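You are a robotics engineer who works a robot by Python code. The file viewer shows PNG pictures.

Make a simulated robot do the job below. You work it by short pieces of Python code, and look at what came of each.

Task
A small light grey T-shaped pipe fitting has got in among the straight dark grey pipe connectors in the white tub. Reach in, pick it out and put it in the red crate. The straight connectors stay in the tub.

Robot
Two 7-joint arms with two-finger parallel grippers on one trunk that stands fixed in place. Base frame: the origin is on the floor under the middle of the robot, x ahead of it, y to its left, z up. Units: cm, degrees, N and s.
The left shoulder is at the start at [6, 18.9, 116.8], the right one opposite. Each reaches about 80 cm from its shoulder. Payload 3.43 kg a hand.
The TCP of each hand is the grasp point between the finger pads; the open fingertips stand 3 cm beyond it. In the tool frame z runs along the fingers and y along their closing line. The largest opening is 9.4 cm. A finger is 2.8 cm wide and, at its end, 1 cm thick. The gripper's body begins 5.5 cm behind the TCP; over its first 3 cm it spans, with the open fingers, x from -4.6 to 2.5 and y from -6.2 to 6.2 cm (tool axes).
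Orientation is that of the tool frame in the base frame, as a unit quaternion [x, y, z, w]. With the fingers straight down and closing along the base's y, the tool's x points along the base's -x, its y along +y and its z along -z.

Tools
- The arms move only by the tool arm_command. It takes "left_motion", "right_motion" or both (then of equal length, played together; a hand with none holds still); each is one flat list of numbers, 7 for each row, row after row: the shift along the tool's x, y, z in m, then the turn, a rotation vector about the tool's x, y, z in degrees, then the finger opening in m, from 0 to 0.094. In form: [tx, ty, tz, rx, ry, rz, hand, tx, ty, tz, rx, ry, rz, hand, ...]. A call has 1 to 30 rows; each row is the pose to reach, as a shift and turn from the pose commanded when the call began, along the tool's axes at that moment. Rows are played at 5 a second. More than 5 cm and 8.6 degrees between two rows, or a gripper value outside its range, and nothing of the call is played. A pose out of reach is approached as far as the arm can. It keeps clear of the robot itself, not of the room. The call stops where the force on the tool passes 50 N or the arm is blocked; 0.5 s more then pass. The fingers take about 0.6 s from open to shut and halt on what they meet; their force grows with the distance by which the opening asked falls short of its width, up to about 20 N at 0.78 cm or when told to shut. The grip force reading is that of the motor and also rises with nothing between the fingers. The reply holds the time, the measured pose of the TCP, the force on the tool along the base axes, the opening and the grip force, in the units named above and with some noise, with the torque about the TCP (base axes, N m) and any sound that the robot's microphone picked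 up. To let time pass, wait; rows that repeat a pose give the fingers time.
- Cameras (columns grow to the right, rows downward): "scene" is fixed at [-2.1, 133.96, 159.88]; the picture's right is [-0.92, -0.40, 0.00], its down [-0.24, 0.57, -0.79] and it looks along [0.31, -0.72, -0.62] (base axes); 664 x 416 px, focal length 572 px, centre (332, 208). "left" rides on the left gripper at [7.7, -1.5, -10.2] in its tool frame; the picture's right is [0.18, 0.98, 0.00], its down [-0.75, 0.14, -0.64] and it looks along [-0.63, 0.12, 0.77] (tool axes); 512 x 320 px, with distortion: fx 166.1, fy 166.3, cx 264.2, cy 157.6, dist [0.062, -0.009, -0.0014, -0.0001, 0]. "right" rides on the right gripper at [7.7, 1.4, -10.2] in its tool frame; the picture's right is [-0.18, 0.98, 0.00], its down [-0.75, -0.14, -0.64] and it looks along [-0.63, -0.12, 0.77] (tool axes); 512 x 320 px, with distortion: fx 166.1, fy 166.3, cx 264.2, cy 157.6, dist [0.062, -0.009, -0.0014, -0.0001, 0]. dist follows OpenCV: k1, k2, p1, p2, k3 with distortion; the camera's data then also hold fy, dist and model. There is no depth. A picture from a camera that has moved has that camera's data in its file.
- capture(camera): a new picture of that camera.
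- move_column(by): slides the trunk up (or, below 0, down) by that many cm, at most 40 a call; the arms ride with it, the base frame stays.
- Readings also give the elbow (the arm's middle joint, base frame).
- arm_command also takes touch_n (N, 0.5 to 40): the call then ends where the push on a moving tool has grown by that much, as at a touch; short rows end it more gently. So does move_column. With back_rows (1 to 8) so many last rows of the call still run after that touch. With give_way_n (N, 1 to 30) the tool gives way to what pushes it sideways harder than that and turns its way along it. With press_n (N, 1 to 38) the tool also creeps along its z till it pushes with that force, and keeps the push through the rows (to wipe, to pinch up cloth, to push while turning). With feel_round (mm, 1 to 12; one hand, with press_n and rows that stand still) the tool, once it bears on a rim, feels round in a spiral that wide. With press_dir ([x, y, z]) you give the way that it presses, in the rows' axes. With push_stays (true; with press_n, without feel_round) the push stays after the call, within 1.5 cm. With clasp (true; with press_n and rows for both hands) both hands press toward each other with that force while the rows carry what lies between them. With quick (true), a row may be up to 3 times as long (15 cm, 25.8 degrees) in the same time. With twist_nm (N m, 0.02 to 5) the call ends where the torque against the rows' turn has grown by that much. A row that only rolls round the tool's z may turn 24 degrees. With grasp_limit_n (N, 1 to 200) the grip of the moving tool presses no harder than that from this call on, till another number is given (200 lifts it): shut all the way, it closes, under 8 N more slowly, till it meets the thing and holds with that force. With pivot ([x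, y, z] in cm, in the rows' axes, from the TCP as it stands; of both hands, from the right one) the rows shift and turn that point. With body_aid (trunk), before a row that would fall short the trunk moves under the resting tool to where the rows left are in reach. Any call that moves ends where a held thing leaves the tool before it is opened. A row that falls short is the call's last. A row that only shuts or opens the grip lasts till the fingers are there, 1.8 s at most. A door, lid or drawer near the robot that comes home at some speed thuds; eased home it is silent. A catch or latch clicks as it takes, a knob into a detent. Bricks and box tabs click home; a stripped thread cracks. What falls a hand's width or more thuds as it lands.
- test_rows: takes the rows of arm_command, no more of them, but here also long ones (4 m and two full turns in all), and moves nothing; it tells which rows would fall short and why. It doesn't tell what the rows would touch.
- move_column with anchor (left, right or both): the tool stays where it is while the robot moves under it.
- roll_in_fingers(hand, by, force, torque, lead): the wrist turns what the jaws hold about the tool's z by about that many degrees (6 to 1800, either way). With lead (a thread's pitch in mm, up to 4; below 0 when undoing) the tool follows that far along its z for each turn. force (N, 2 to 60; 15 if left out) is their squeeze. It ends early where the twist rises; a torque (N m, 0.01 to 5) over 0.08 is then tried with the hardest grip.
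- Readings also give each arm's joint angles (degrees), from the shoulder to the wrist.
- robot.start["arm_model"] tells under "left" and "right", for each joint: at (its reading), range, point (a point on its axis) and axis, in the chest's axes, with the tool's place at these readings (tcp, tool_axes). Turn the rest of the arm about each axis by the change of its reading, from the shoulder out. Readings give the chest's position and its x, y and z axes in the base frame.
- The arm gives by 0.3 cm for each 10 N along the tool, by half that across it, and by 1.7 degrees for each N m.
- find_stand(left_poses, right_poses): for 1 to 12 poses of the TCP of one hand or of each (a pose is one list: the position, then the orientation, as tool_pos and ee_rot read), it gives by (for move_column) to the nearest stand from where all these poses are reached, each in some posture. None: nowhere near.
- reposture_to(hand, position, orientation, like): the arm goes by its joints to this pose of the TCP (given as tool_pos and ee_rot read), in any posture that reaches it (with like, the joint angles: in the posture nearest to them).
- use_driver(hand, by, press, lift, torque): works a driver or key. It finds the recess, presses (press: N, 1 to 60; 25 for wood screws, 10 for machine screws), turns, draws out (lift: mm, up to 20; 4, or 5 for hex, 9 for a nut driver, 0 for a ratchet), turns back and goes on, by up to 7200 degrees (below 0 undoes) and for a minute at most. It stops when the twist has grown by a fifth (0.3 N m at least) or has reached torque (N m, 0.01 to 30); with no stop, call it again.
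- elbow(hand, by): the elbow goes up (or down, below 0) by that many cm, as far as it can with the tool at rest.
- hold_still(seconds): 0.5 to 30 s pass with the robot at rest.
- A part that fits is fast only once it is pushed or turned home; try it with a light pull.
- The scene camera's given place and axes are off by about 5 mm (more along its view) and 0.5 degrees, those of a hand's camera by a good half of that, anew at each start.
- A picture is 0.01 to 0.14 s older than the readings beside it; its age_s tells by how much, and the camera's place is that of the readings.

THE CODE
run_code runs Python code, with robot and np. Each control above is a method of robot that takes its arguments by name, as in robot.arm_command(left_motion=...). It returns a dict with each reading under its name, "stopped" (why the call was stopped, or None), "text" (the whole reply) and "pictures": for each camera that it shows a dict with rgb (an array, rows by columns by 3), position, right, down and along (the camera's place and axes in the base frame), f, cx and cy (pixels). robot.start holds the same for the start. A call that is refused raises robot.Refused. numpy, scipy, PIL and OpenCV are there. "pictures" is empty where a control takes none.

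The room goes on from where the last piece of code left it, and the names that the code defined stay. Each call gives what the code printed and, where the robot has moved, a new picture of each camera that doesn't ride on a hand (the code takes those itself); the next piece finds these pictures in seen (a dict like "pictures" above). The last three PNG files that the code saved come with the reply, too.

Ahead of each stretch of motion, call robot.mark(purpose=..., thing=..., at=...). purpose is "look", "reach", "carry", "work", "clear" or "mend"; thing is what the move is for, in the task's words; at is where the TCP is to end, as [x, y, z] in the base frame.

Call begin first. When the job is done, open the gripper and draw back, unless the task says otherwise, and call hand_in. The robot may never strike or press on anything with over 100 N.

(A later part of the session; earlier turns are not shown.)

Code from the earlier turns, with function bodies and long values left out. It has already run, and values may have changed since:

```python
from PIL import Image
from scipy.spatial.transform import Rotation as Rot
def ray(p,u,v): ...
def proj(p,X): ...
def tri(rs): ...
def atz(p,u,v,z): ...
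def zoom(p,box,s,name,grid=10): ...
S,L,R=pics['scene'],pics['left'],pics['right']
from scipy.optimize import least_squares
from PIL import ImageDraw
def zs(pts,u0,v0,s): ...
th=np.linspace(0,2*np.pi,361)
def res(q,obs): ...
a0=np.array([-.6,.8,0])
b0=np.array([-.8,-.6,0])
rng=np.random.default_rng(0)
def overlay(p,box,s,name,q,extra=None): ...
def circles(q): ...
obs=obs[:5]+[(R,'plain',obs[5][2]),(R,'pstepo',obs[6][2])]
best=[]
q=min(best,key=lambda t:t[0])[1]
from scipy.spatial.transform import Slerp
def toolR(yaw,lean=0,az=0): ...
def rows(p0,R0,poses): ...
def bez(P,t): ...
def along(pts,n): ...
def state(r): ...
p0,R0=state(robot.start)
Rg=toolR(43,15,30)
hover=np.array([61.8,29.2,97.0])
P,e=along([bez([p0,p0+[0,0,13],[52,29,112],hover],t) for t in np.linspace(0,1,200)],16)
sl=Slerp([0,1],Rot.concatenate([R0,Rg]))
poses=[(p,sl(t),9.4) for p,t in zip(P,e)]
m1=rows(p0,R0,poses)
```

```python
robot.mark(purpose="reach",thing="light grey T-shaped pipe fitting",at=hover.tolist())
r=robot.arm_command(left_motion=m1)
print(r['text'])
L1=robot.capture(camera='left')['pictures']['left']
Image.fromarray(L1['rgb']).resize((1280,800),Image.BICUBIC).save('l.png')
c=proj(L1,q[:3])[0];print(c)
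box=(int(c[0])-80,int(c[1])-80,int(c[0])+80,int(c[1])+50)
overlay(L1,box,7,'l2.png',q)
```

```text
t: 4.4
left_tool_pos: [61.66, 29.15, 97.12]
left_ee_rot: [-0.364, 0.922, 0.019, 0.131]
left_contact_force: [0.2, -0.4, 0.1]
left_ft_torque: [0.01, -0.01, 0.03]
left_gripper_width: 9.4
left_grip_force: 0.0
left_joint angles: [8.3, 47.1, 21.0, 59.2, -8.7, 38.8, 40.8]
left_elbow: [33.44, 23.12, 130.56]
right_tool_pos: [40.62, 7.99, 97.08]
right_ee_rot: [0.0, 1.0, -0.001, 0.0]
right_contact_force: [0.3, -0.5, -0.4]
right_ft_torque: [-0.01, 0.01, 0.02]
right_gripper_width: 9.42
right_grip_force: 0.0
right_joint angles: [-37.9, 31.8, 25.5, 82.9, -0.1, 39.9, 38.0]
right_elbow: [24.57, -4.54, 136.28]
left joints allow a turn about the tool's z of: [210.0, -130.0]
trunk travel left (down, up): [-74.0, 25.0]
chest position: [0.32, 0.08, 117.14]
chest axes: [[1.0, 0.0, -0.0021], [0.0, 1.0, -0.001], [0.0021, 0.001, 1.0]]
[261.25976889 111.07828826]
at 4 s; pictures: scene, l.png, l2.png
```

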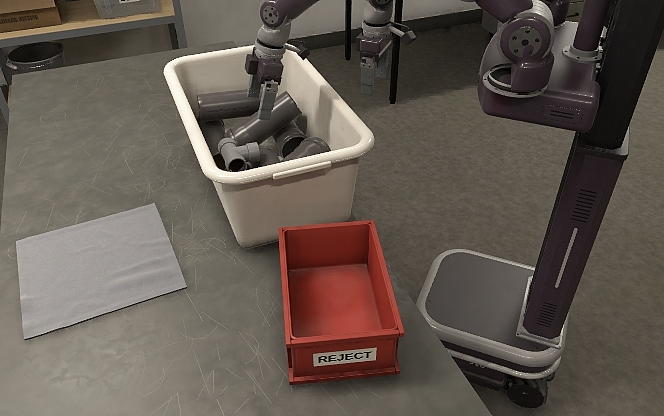

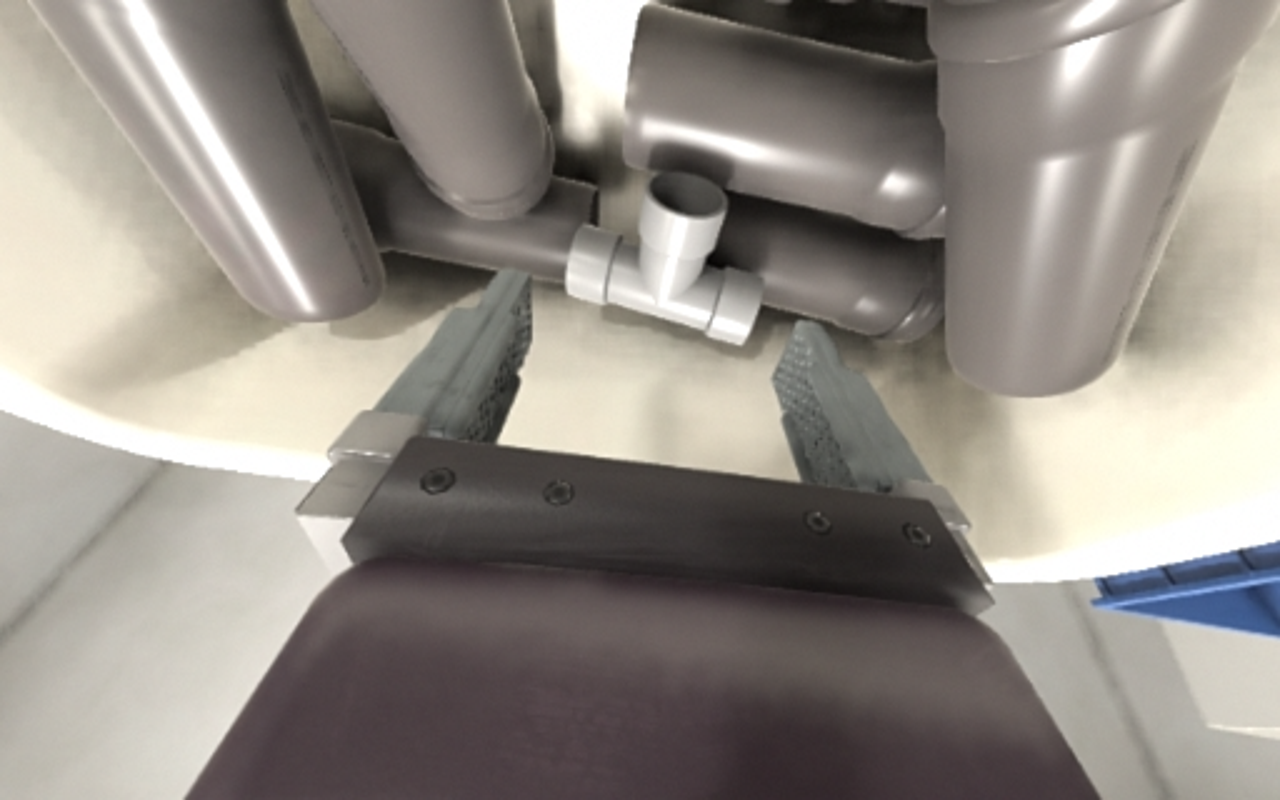

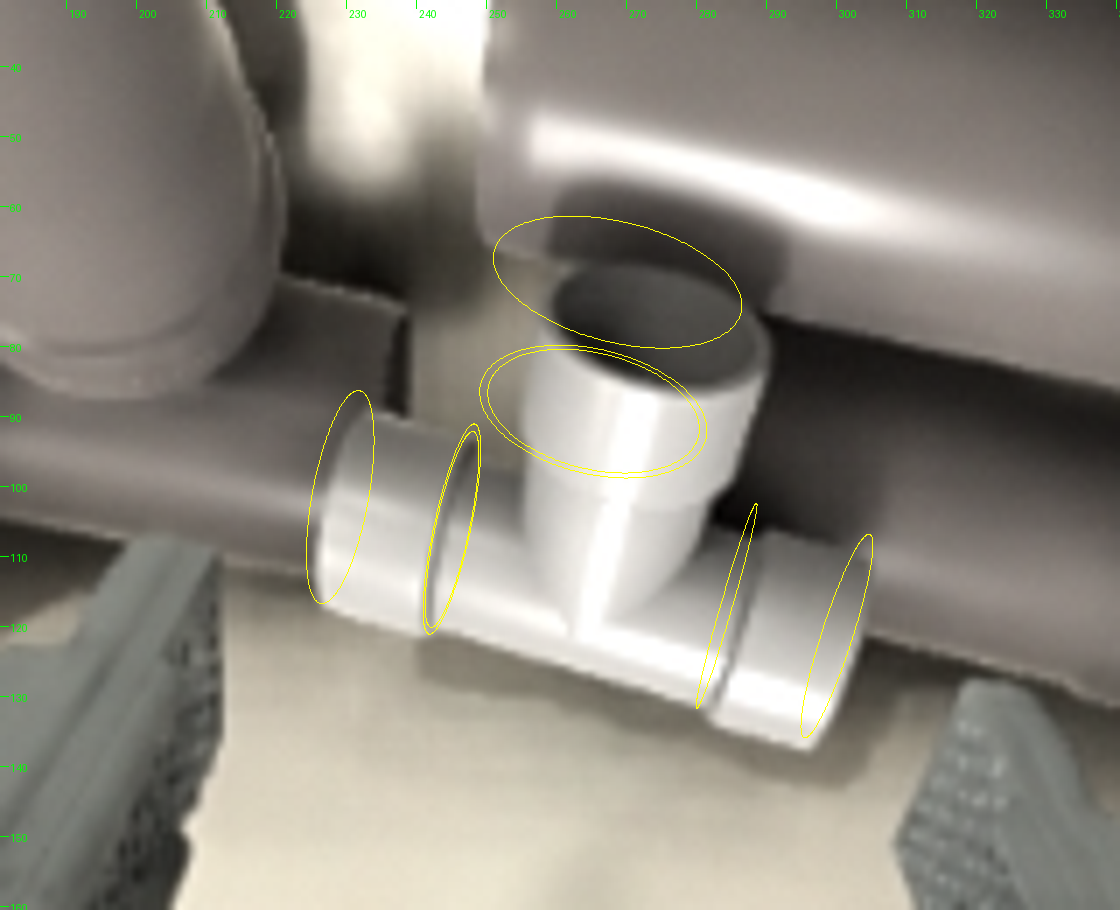

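```python
zoom(L1,(215,55,315,145),11,'l2.png')
```

```text
at 4 s; pictures: l2.png
```

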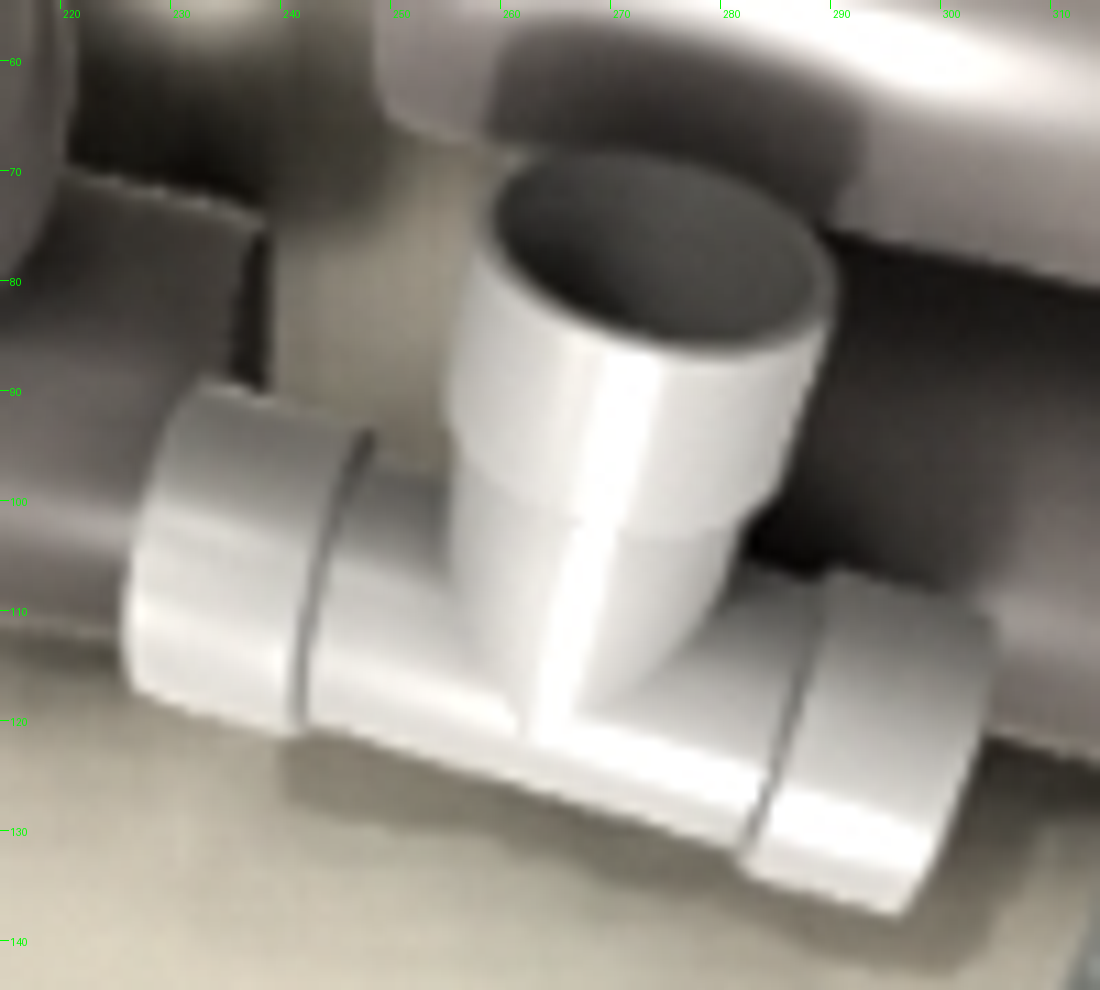

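```python
z=lambda pts: zs(pts,215,55,11)
obsL=[(L1,'bend',z([(480,215),(500,275),(560,325),(640,353),(720,362),(790,347),(836,295),(815,230),(740,175),(640,145),(540,150)])),
(L1,'bstepo',z([(448,400),(470,460),(530,503),(600,527),(680,538),(745,520),(780,490)])),
(L1,'send',z([(200,380),(160,440),(135,530),(122,620),(135,690)])),
(L1,'sstepo',z([(368,428),(335,490),(310,580),(295,680),(295,735)])),
(L1,'pstepo',z([(830,575),(815,660),(790,750),(765,830),(745,868)])),
(L1,'plain',z([(997,625),(988,710),(960,795),(930,870),(900,914)]))]
def full(x): return np.r_[x[:6],x[6],x[7],x[9],x[8],x[9],x[10],x[11]]
def res2(x):
    o=[(p,k,pts+(x[12:14] if p is S else x[14:16])) for p,k,pts in obs]+obsL
    return np.r_[res(full(x),o),x[12:14]/5*.5,x[14:16]/1.5*.5]
x0=np.r_[q[:6],2.0,2.3,3.4,6,3.4,6,0,0,0,0];x0[:3]+=[-.4,.4,0]
s=least_squares(res2,x0,max_nfev=100)
q2=full(s.x);M=Rot.from_rotvec(q2[3:6]).as_matrix()
print(s.cost,q2[:3].round(2),M.T.round(3),s.x[6:].round(2))
overlay(L1,(215,55,315,145),9,'l2.png',q2);overlay(S,(200,120,290,190),10,'s.png',q2)
```

```text
3.7186424147138775 [67.91 35.09 82.25] [[-0.675  0.729  0.117]
 [-0.734 -0.679 -0.003]
 [ 0.077 -0.088  0.993]] [ 2.14  2.36  3.64  6.18  3.98  6.51 -1.88  2.26  3.33  0.81]
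at 4 s; pictures: l2.png, s.png
```

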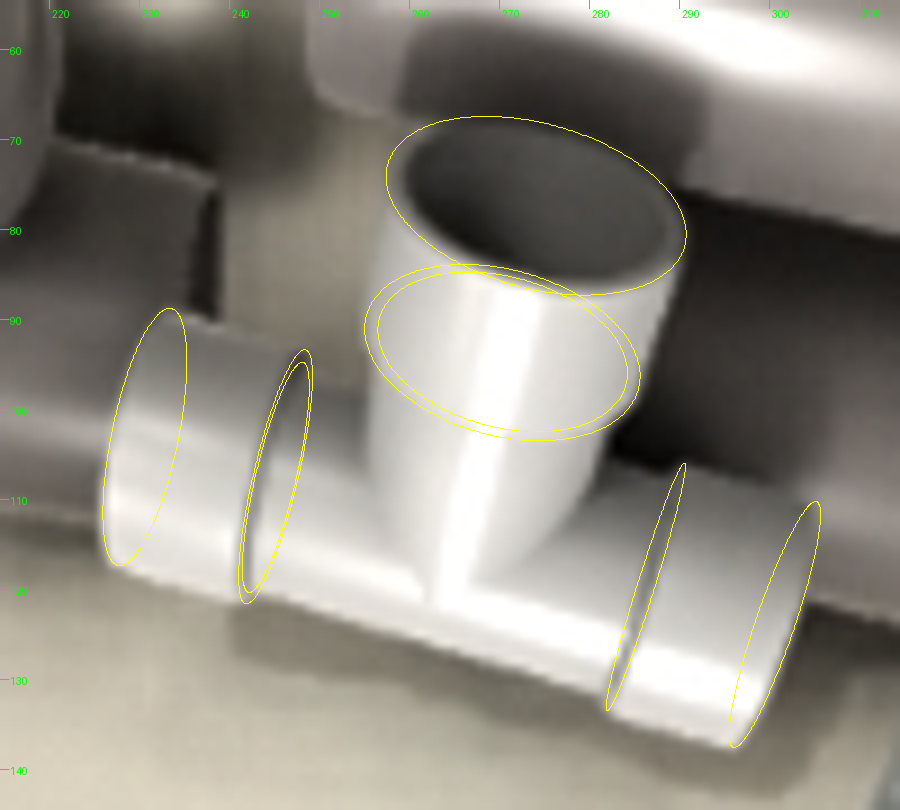

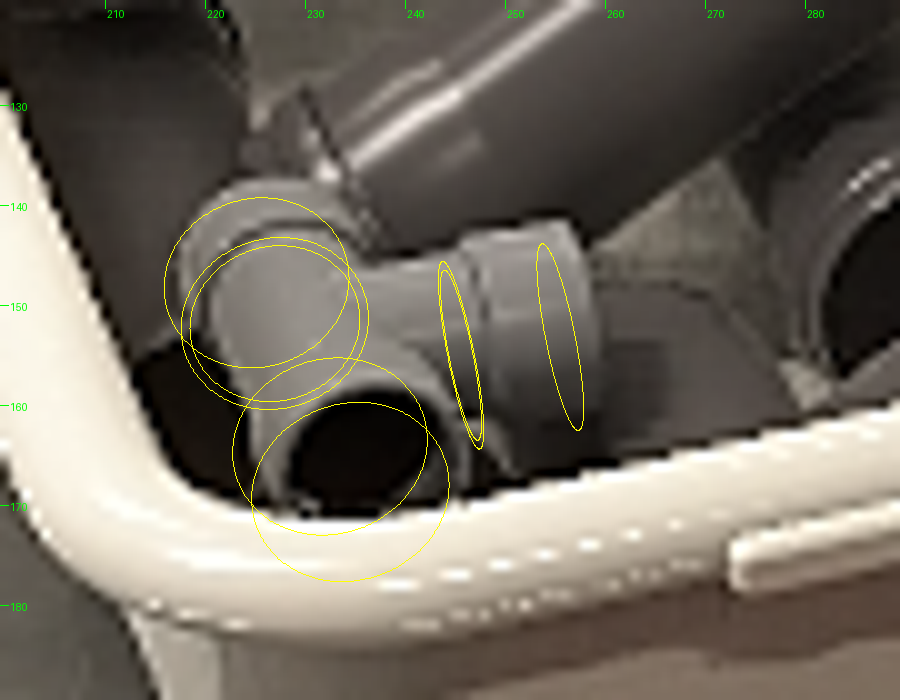

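```python
C=q2[:3];a,b,n=M.T
ln=np.radians(16)
zt=-n*np.cos(ln)-b*np.sin(ln); yt=a; xt=np.cross(yt,zt)
Rg2=Rot.from_matrix(np.c_[xt,yt,zt])
G=C+5.1*b-1.2*zt
print(G,zt)
P,e=along([bez([hover,hover+[.6,.6,-3],G-6*zt,G],t) for t in np.linspace(0,1,200)],10)
sl=Slerp([0,1],Rot.concatenate([Rg,Rg2]))
poses=[(p,sl(min(1,t*1.4)),9.4-2.0*min(1,t*1.6)) for p,t in zip(P,e)]
m2=rows(hover,Rg,poses)
t=robot.test_rows(left_motion=m2)['text'];print(t)
if 'every row' in t:
    robot.mark(purpose="reach",thing="light grey T-shaped pipe fitting",at=G.tolist())
    r=robot.arm_command(left_motion=m2);print(r['text'])
    L2=robot.capture(camera='left')['pictures']['left']
    overlay(L2,(100,20,420,240),4,'l.png',q2)
```

```text
[64.00764936 31.30079349 83.37230513] [ 0.12874128  0.27159855 -0.95376093]
every row is in reach
t: 6.8
left_tool_pos: [64.03, 31.41, 83.67]
left_ee_rot: [-0.352, 0.923, 0.104, 0.112]
left_contact_force: [-0.5, 0.7, -0.7]
left_ft_torque: [-0.02, -0.03, -0.03]
left_gripper_width: 7.39
left_grip_force: 0.0
left_joint angles: [7.0, 80.5, 7.9, 38.1, -20.8, 45.6, 48.4]
left_elbow: [37.32, 22.84, 116.81]
right_tool_pos: [40.62, 8.0, 97.08]
right_ee_rot: [0.0, 1.0, -0.001, 0.0]
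right_contact_force: [0.1, 0.0, -0.4]
right_ft_torque: [-0.01, 0.03, 0.0]
right_gripper_width: 9.42
right_grip_force: 0.0
right_joint angles: [-37.9, 31.5, 25.7, 82.8, -0.1, 40.0, 38.0]
right_elbow: [24.2, -4.26, 136.32]
left joints allow a turn about the tool's z of: [220.0, -120.0]
trunk travel left (down, up): [-74.0, 25.0]
chest position: [0.15, 0.09, 117.12]
chest axes: [[1.0, 0.0, -0.0024], [0.0, 1.0, -0.0011], [0.0024, 0.0011, 1.0]]
at 7 s; pictures: scene, l.png
```

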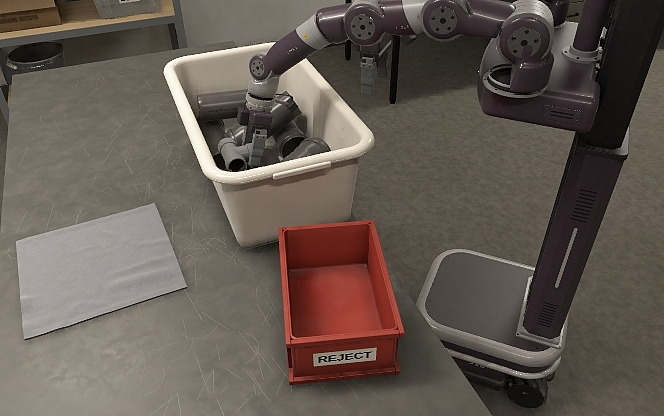

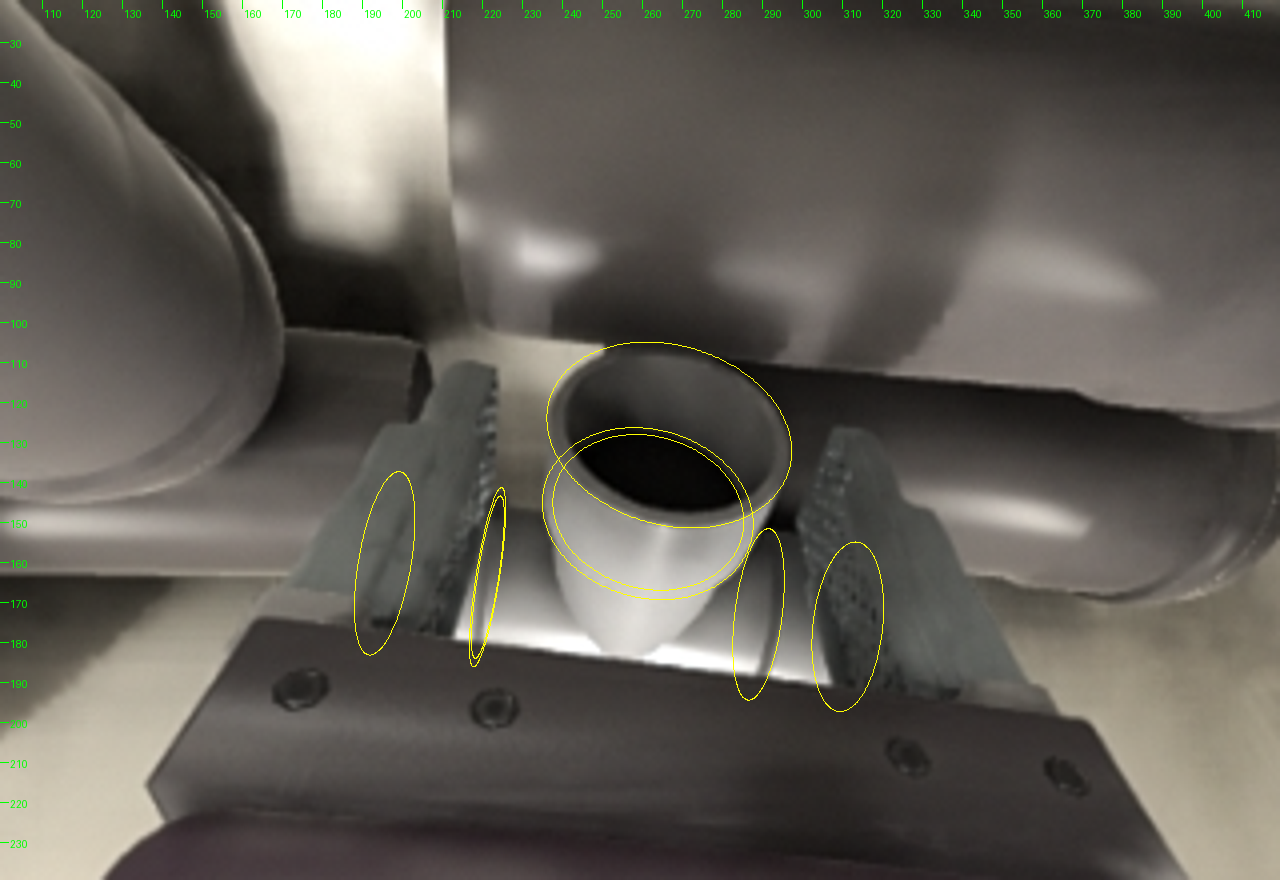

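```python
r=robot.arm_command(left_motion=[0,0,0,0,0,0,0.0]);print(r['text'][:330])
L3=robot.capture(camera='left')['pictures']['left']
overlay(L3,(100,20,420,240),4,'l.png',q2)
pg,Rgm=state(r)
```

```text
t: 7.9
left_tool_pos: [64.02, 31.41, 83.66]
left_ee_rot: [-0.352, 0.924, 0.104, 0.111]
left_contact_force: [0.2, -0.3, 2.0]
left_mean force: [-0.17, -0.01, 1.02]
left_ft_torque: [0.07, -0.04, 0.03]
left_gripper_width: 4.72
left_grip_force: 19.8
left_joint angles: [7.0, 80.8, 7.6, 37.7, -20.6, 45.9, 48.2]
left_elbow: [37.42, 22.6
at 8 s; pictures: scene, l.png
```

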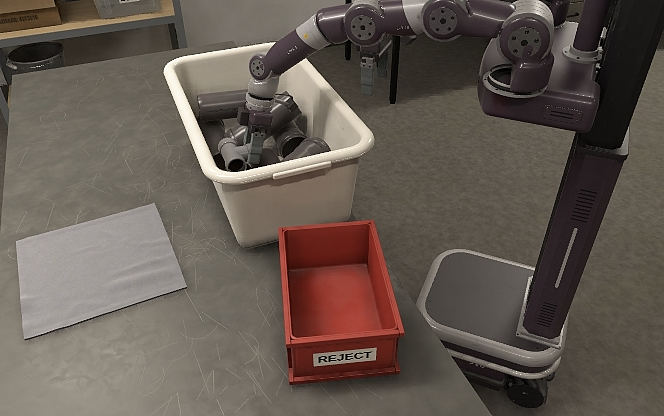

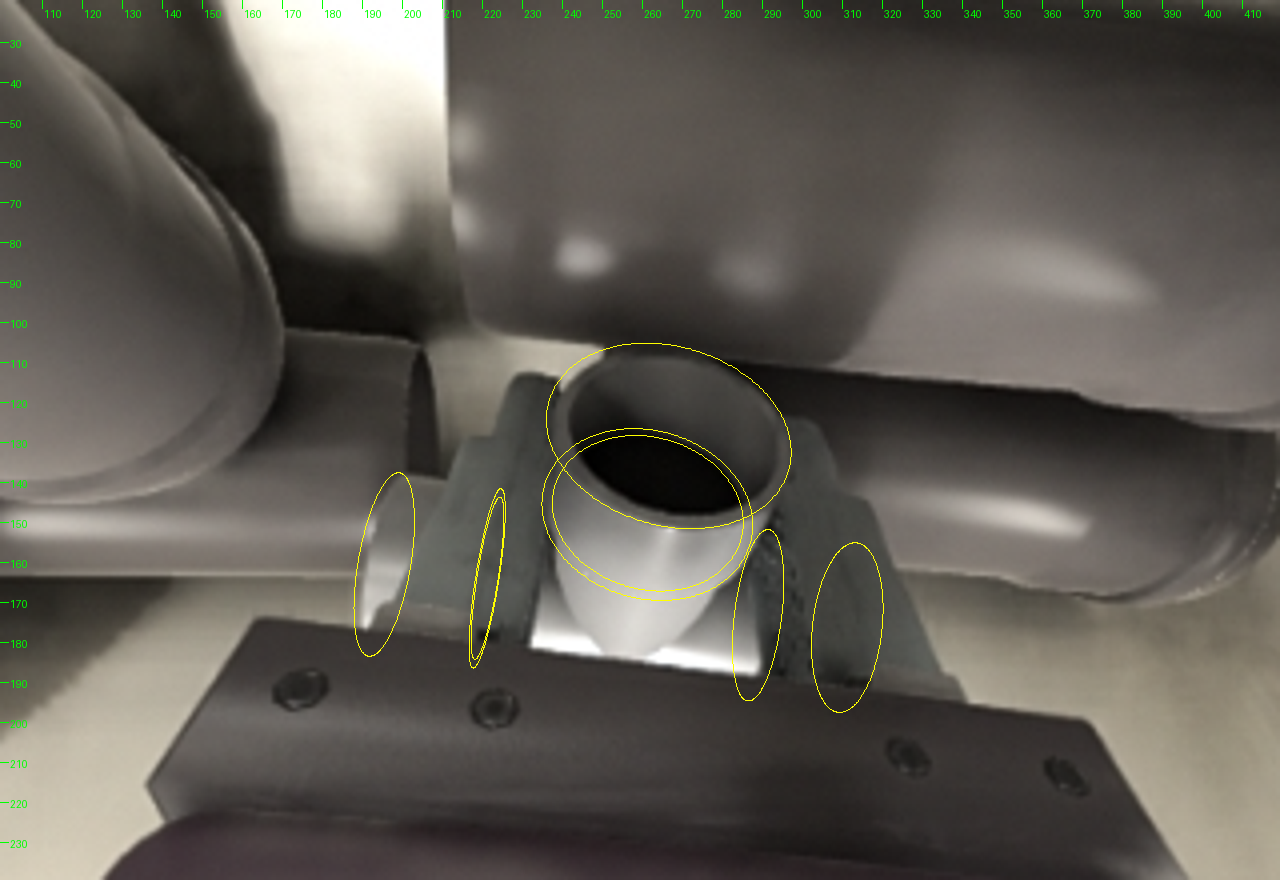

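```python
from scipy.interpolate import BSpline
def bsp(ctrl,N=400,k=3):
    ctrl=np.array(ctrl,float);m=len(ctrl)
    return BSpline(np.r_[[0]*k,np.linspace(0,1,m-k+1),[1]*k],ctrl,k)(np.linspace(0,1,N))
Tpts=Rgm.inv().apply(np.vstack([c[::10] for c in circles(q2).values()])-pg)
Rp=toolR(120,16,120)
H2=np.array([26.2,66.6,90.0])
P,e=along(bsp([G,G+[-.5,-.5,8],[61.5,30,104],[53,42,107],[40,56,107],[26.2,66.6,105],H2]),28)
sl=Slerp([0,1],Rot.concatenate([Rg2,Rp]))
def ss(x): x=np.clip(x,0,1);return .5*x+.5*x*x*(3-2*x)
poses=[(p,sl(ss((t-.12)/.83)),0.0) for p,t in zip(P,e)]
ua=np.array([-.705,.71,0]);un=np.array([.71,.705,0])
for p,Rr,_ in poses:
    W=Rr.apply(Tpts)+p
    print(p.round(1),'Tz',W[:,2].min().round(1),'a',(W@ua).min().round(1),(W@ua).max().round(1),'n',(W@un).max().round(1))
m3=rows(G,Rg2,poses)
t=robot.test_rows(left_motion=rows(G,Rg2,poses+[([26.2,66.6,75.8],Rp,0)]))['text'];print(t)
ok=True
for p,Rr,_ in poses:
    W=Rr.apply(Tpts)+p
    nearrim=((W@ua>0)&(W@ua<9))|((W@un>76.5)&(W@ua<9))
    if (nearrim&(W[:,2]<99.5)).any(): ok=False
print(ok)
if ok and 'every row' in t:
    robot.mark(purpose="carry",thing="light grey T-shaped pipe fitting",at=[26.2,66.6,76.2])
    r=robot.arm_command(left_motion=m3);print(r['text'])
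    L4=robot.capture(camera='left')['pictures']['left']
    zoom(L4,(0,0,512,320),3,'l.png',20)
```

```text
[63.9 31.2 84.3] Tz 79.8 a -29.4 -16.6 n 75.3
[63.9 31.2 85.5] Tz 81.0 a -29.4 -16.6 n 75.2
[63.7 31.1 87.1] Tz 82.6 a -29.4 -16.5 n 75.1
[63.5 31.  89.1] Tz 84.6 a -29.3 -16.5 n 74.9
[63.2 30.9 91.4] Tz 86.9 a -29.2 -16.3 n 74.6
[62.8 30.9 94. ] Tz 89.5 a -28.8 -16.0 n 74.2
[62.2 31.1 96.9] Tz 92.4 a -28.1 -15.2 n 73.9
[61.3 31.6 99.9] Tz 95.4 a -26.8 -13.9 n 73.9
[ 59.8  33.  102.6] Tz 98.2 a -24.5 -11.5 n 74.2
[ 57.8  35.3 104.6] Tz 100.3 a -21.2 -8.1 n 74.7
[ 55.6  38.1 105.7] Tz 101.5 a -17.2 -4.0 n 75.5
[ 53.2  41.2 106.4] Tz 102.1 a -12.9 0.3 n 76.2
[ 50.6  44.2 106.7] Tz 102.5 a -8.5 4.7 n 76.8
[ 48.   47.2 106.8] Tz 102.8 a -3.9 9.1 n 77.2
[ 45.2  50.2 106.9] Tz 102.8 a 0.8 13.4 n 77.4
[ 42.3  53.  106.8] Tz 102.8 a 5.3 17.6 n 77.3
[ 39.5  55.6 106.6] Tz 102.6 a 9.3 21.5 n 77.0
[ 36.6  58.1 106.3] Tz 102.4 a 13.1 25.3 n 76.5
[ 33.9  60.4 105.7] Tz 101.8 a 16.8 28.8 n 76.0
[ 31.4  62.5 104.5] Tz 100.7 a 20.1 31.8 n 75.4
[ 29.4  64.1 102.7] Tz 98.8 a 22.8 34.3 n 74.8
[ 28.   65.2 100.4] Tz 96.5 a 24.7 35.9 n 74.4
[27.1 65.9 98. ] Tz 94.2 a 25.8 36.9 n 74.0
[26.6 66.3 95.7] Tz 91.9 a 26.5 37.4 n 73.8
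[26.4 66.5 93.8] Tz 90.0 a 26.9 37.6 n 73.6
[26.3 66.6 92.2] Tz 88.3 a 27.0 37.8 n 73.6
[26.2 66.6 90.9] Tz 87.1 a 27.1 37.8 n 73.6
[26.2 66.6 90. ] Tz 86.2 a 27.1 37.8 n 73.6
every row is in reach
True
t: 13.9
left_tool_pos: [26.15, 66.47, 90.14]
left_ee_rot: [0.859, -0.493, -0.12, -0.069]
left_contact_force: [0.3, 0.2, -1.5]
left_ft_torque: [0.02, 0.0, 0.04]
left_gripper_width: 4.72
left_grip_force: 19.9
left_joint angles: [61.7, 49.0, 25.0, 65.9, -24.5, 34.0, 78.2]
left_elbow: [19.34, 43.65, 128.13]
right_tool_pos: [40.62, 8.01, 97.08]
right_ee_rot: [0.0, 1.0, -0.001, 0.0]
right_contact_force: [-0.3, -0.3, 0.7]
right_ft_torque: [-0.01, 0.0, -0.02]
right_gripper_width: 9.42
right_grip_force: 0.1
right_joint angles: [-37.7, 31.6, 25.7, 82.8, 0.1, 40.0, 37.7]
right_elbow: [24.31, -4.37, 136.48]
left joints allow a turn about the tool's z of: [250.0, -90.0]
trunk travel left (down, up): [-74.0, 25.0]
chest position: [0.04, 0.3, 117.01]
chest axes: [[1.0, 0.0, -0.0013], [0.0, 1.0, -0.0024], [0.0013, 0.0024, 1.0]]
at 14 s; pictures: scene, l.png
```

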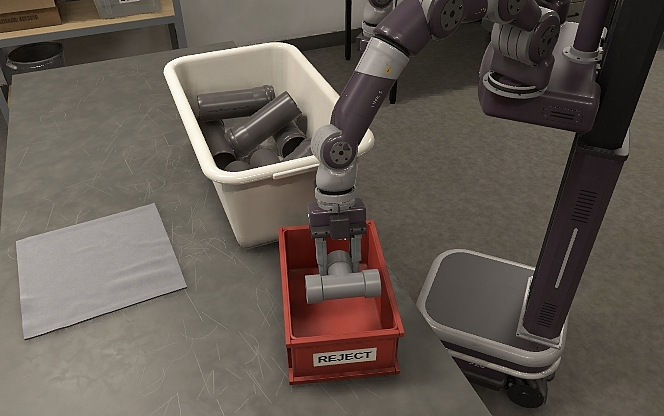

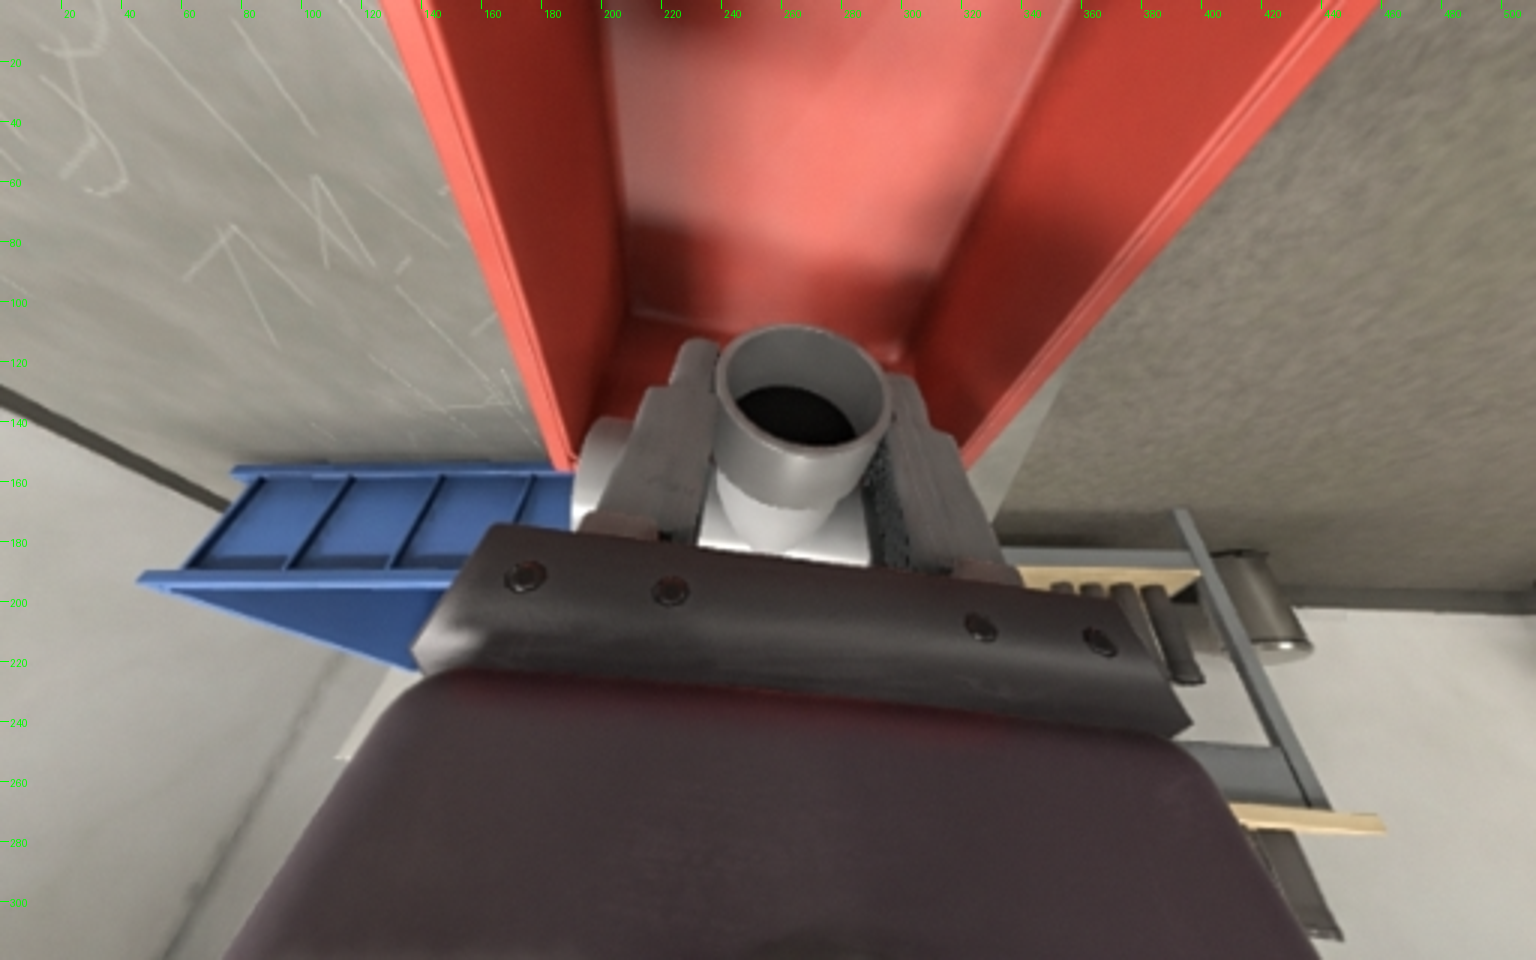

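```python
ph,Rh=state(r)
ul=np.array([-.5,.866,0]);us=np.array([-.866,-.5,0])
def loc(X): return np.array([(X-ph)@ul,(X-ph)@us,X[2]]).round(1)
for zz in [84,84.5]:
  print('rim inner',[loc(atz(L4,*uv,zz)) for uv in zs([(428,0),(570,440),(1308,0),(1060,345)],0,0,3)])
  print('rim outer',[loc(atz(L4,*uv,zz)) for uv in zs([(386,0),(555,468),(1376,0),(975,458)],0,0,3)])
for zz in [72,72.5,73]:
  print('floor',[loc(atz(L4,*uv,zz)) for uv in zs([(606,50),(626,312),(905,362),(1040,60)],0,0,3)])
print([loc(atz(S,*uv,84.2)) for uv in [(373,220),(277.5,227),(285,343),(403,332)]])
print('cam',loc(L4['position']))
W=Rh.apply(Tpts)+ph; print(np.array([loc(w) for w in W]).min(0),np.array([loc(w) for w in W]).max(0))
zoom(S,(370,40,470,170),8,'s.png')
```

```text
rim inner [array([-5.1, -9.1, 84. ]), array([ 9.8, -9.1, 84. ]), array([-8.4,  8.1, 84. ]), array([ 0. ,  8.7, 84. ])]
rim outer [array([-4.9, -9.9, 84. ]), array([ 12.3, -10.3,  84. ]), array([-8.6,  9.3, 84. ]), array([ 6.6,  9. , 84. ])]
rim inner [array([-5.3, -8.8, 84.5]), array([ 9. , -8.8, 84.5]), array([-8.4,  7.7, 84.5]), array([-0.4,  8.4, 84.5])]
rim outer [array([-5.1, -9.6, 84.5]), array([ 11.5, -10. ,  84.5]), array([-8.6,  8.9, 84.5]), array([ 6. ,  8.7, 84.5])]
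floor [array([-0.8, -9. , 72. ]), array([12.2, -9.6, 72. ]), array([12.1,  8.8, 72. ]), array([-3.9,  8.2, 72. ])]
floor [array([-1. , -8.9, 72.5]), array([11.7, -9.5, 72.5]), array([11.7,  8.6, 72.5]), array([-4. ,  8. , 72.5])]
floor [array([-1.2, -8.7, 73. ]), array([11.3, -9.3, 73. ]), array([11.3,  8.4, 73. ]), array([-4.1,  7.8, 73. ])]
[array([-17.8,  10. ,  84.2]), array([-17.8,  -9.9,  84.2]), array([12. , -9.9, 84.2]), array([12. ,  9.9, 84.2])]
cam [-10.1  -1.6  97.8]
[-1.2 -6.3 86.3] [ 7.7  6.1 91.1]
at 14 s; pictures: s.png
```

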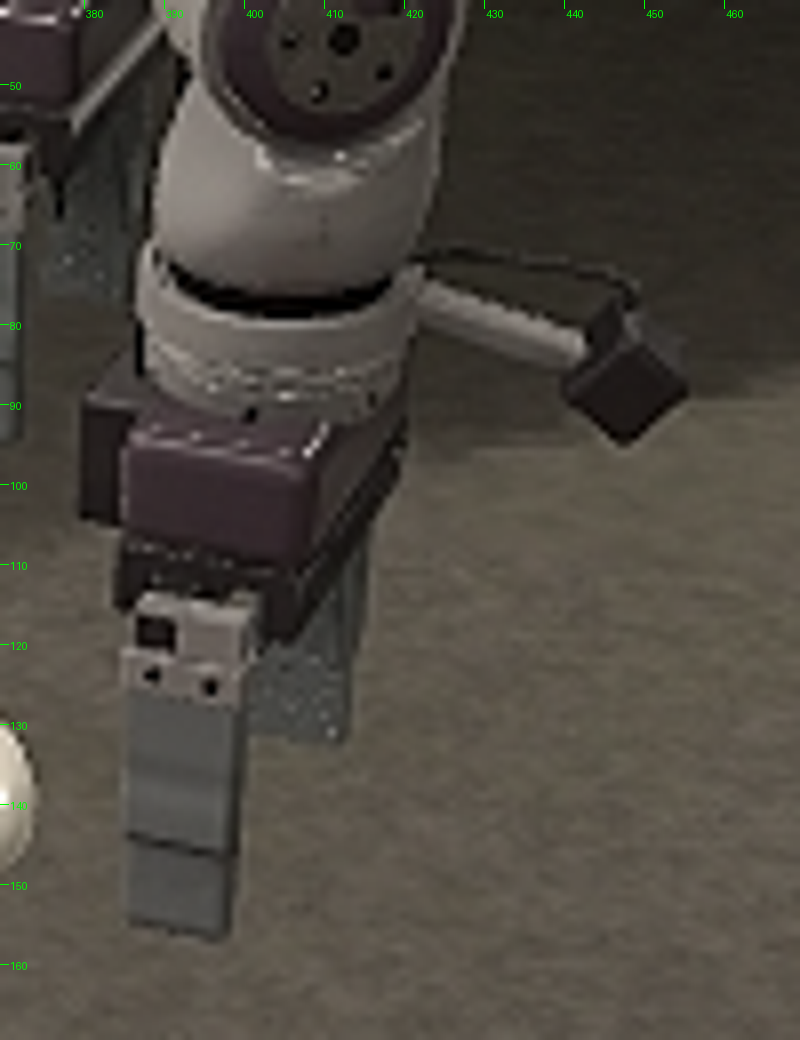

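```python
D1=H2-0.3*us; D1[2]=78.2
P,e=along([H2,D1],7)
robot.mark(purpose="carry",thing="light grey T-shaped pipe fitting",at=[float(D1[0]),float(D1[1]),76.2])
r=robot.arm_command(left_motion=rows(H2,Rp,[(p,Rp,0) for p in P]))
print(r['stopped'],r['left_tool_pos'],r['left_contact_force'])
if not r['stopped'] and np.linalg.norm(r['left_contact_force'])<4:
    r=robot.arm_command(left_motion=rows(D1,Rp,[(D1-[0,0,dz],Rp,0) for dz in [.5,1,1.3,1.55,1.8,2.05,2.3,2.55,2.8,3.05]]),touch_n=2.5)
print(r['text'])
L5=robot.capture(camera='left')['pictures']['left']
zoom(L5,(0,0,512,320),2,'l.png',20)
```

```text
None [26.49, 66.8, 78.34] [0.3, 0.2, -0.7]
t: 17.8
left_tool_pos: [26.41, 66.73, 76.47]
left_ee_rot: [0.859, -0.493, -0.12, -0.069]
left_contact_force: [0.1, 0.1, -0.6]
left_ft_torque: [-0.03, 0.03, -0.03]
left_gripper_width: 4.72
left_grip_force: 19.9
left_joint angles: [61.6, 72.3, 24.1, 49.3, -28.8, 28.8, 83.3]
left_elbow: [20.7, 45.86, 116.6]
right_tool_pos: [40.62, 8.02, 97.08]
right_ee_rot: [0.0, 1.0, -0.001, 0.0]
right_contact_force: [-0.4, 0.8, 0.7]
right_ft_torque: [0.0, 0.03, 0.03]
right_gripper_width: 9.42
right_grip_force: 0.0
right_joint angles: [-37.7, 31.6, 25.7, 82.8, 0.1, 40.0, 37.7]
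right_elbow: [24.31, -4.37, 136.48]
left joints allow a turn about the tool's z of: [260.0, -90.0]
trunk travel left (down, up): [-74.3, 24.7]
chest position: [0.04, 0.3, 117.01]
chest axes: [[1.0, 0.0, -0.0014], [0.0, 1.0, -0.0024], [0.0014, 0.0024, 1.0]]
stopped in row 8 (left hand): the force on the tool changed by as much as was asked; the commanded pose now lies on the row's line, as far along as the tool got
at 18 s; pictures: scene, l.png
```

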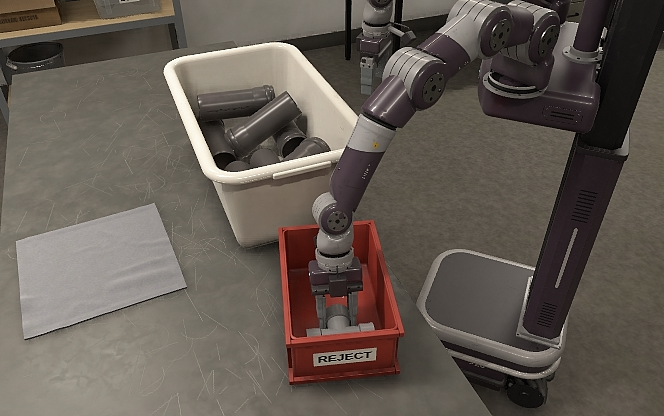

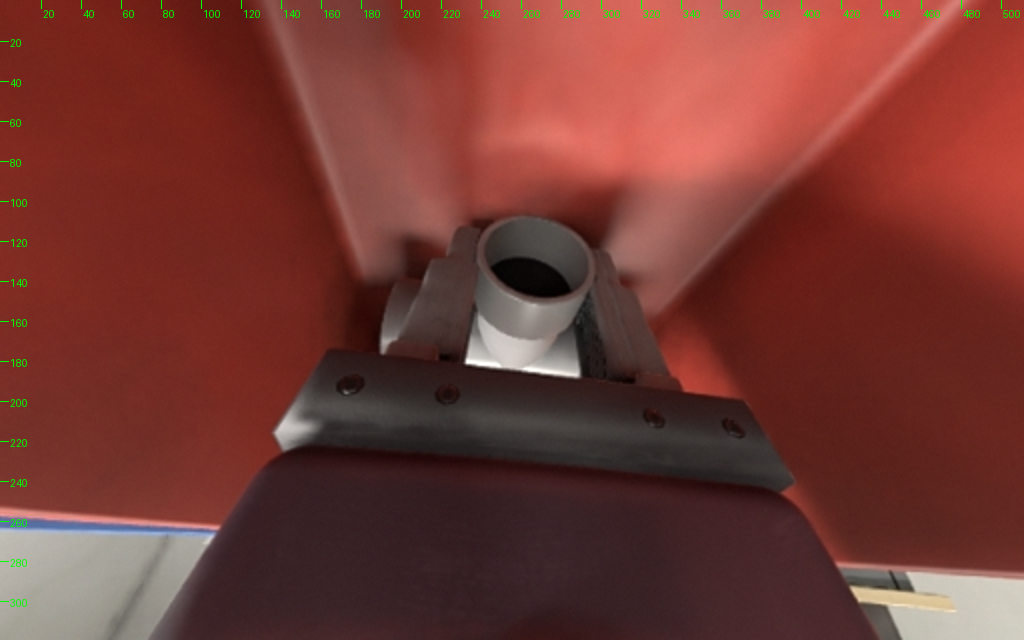

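```python
pc,_=state(r)
U=pc+[0,0,21]
robot.mark(purpose="clear",thing="light grey T-shaped pipe fitting",at=U.tolist())
P,e=along([pc,U],10)
poses=[(pc,Rp,7.2)]*3+[(p,Rp,7.2 if p[2]<88 else 9.4) for p in P]
r=robot.arm_command(left_motion=rows(pc,Rp,poses));print(r['text'])
L6=robot.capture(camera='left')['pictures']['left']
S2=robot.capture(camera='scene')['pictures']['scene']
zoom(L6,(0,0,512,320),2,'l.png',20)
Image.fromarray(np.hstack([S['rgb'][30:400,150:420],S2['rgb'][30:400,150:420]])).resize((1620,1110),Image.BICUBIC).save('s.png')
```

```text
t: 21.1
left_tool_pos: [26.43, 66.53, 97.31]
left_ee_rot: [0.858, -0.494, -0.119, -0.07]
left_contact_force: [0.5, 0.2, -0.2]
left_ft_torque: [0.0, 0.0, 0.0]
left_gripper_width: 9.41
left_grip_force: 0.1
left_joint angles: [61.6, 40.4, 23.5, 68.7, -20.9, 40.6, 73.7]
left_elbow: [18.69, 41.75, 133.06]
right_tool_pos: [40.62, 8.0, 97.08]
right_ee_rot: [0.0, 1.0, -0.001, 0.0]
right_contact_force: [0.0, 0.0, -0.4]
right_ft_torque: [-0.02, 0.01, 0.01]
right_gripper_width: 9.42
right_grip_force: 0.1
right_joint angles: [-37.7, 31.6, 25.7, 82.7, 0.0, 40.0, 37.7]
right_elbow: [24.41, -4.3, 136.3]
left joints allow a turn about the tool's z of: [240.0, -100.0]
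trunk travel left (down, up): [-74.3, 24.7]
chest position: [0.02, 0.26, 117.01]
chest axes: [[1.0, 0.0, -0.0012], [0.0, 1.0, -0.0021], [0.0012, 0.0021, 1.0]]
at 21 s; pictures: scene, l.png, s.png
```

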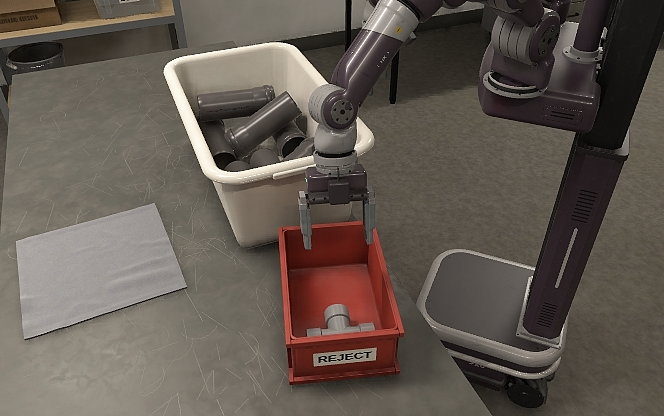

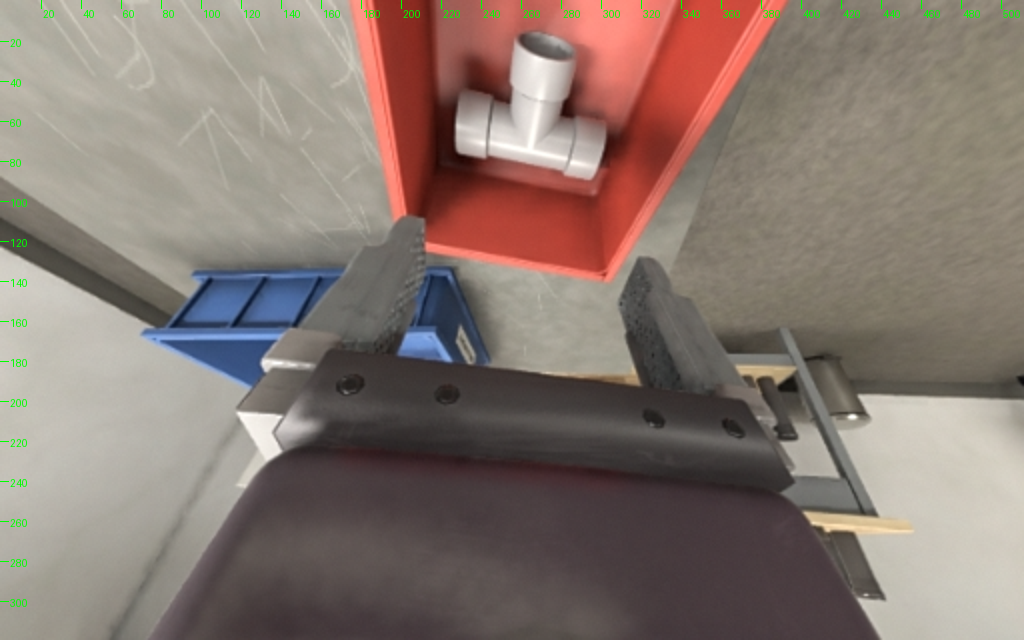

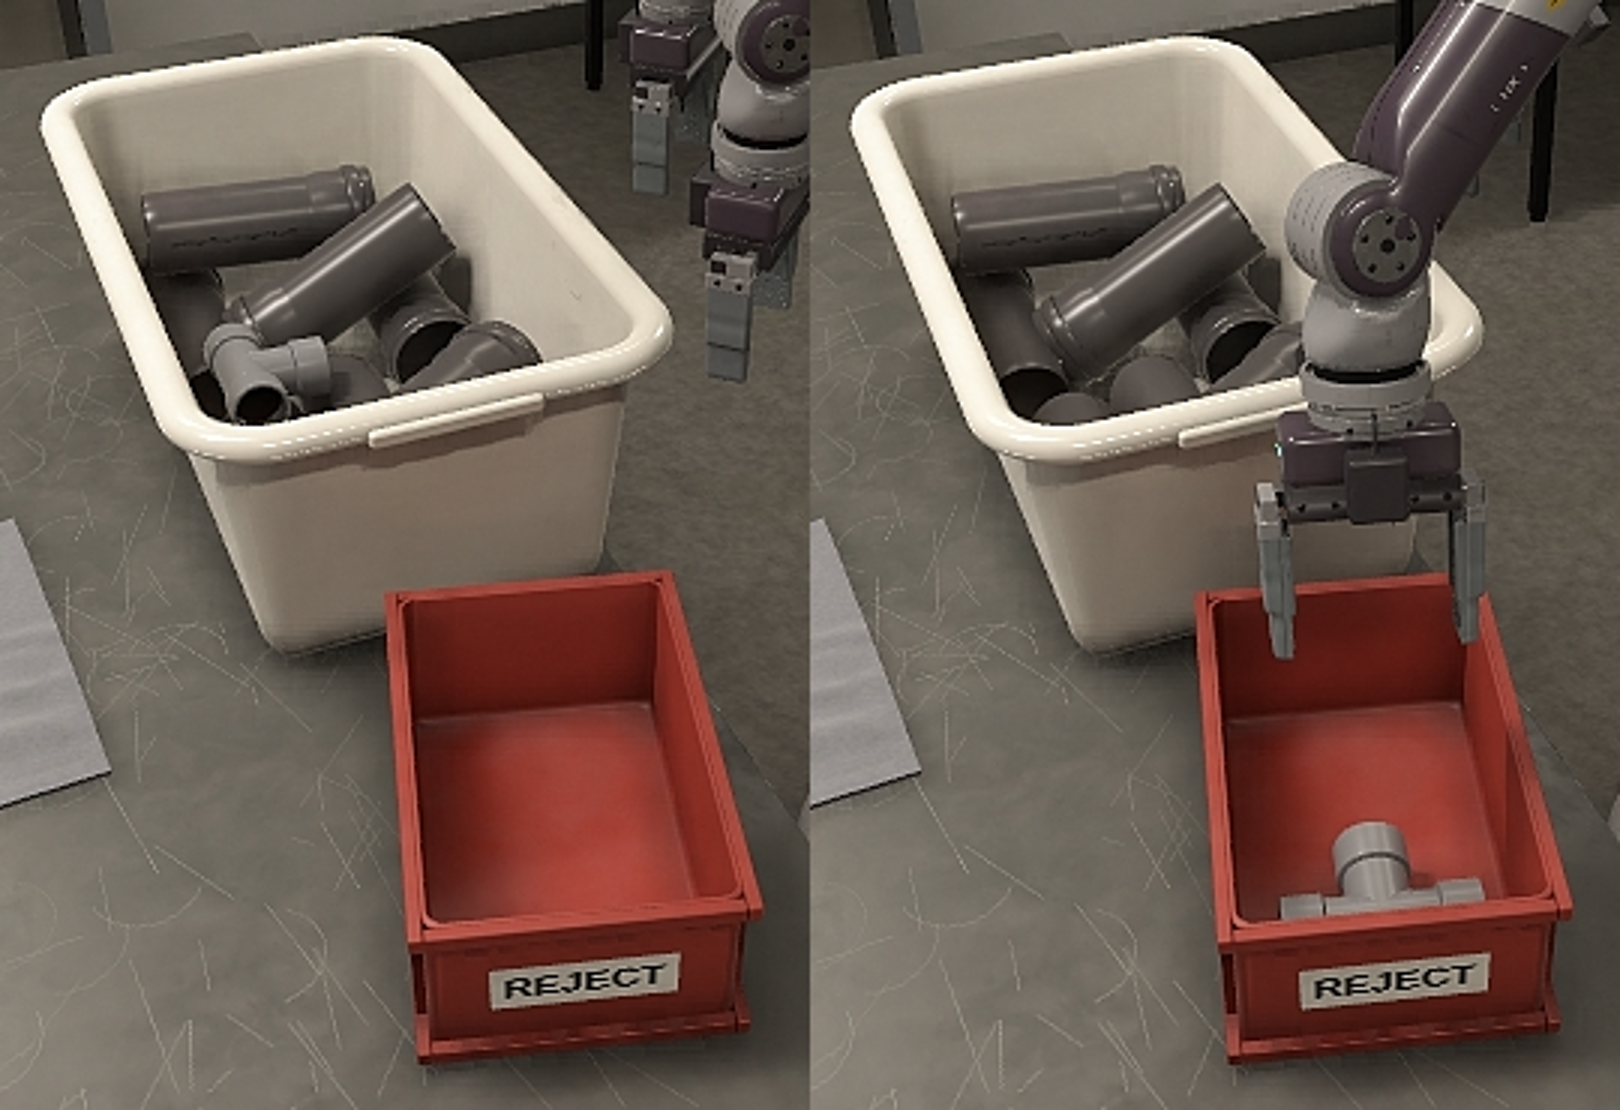

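Request:
hand_in()

```text
Handed in.
```

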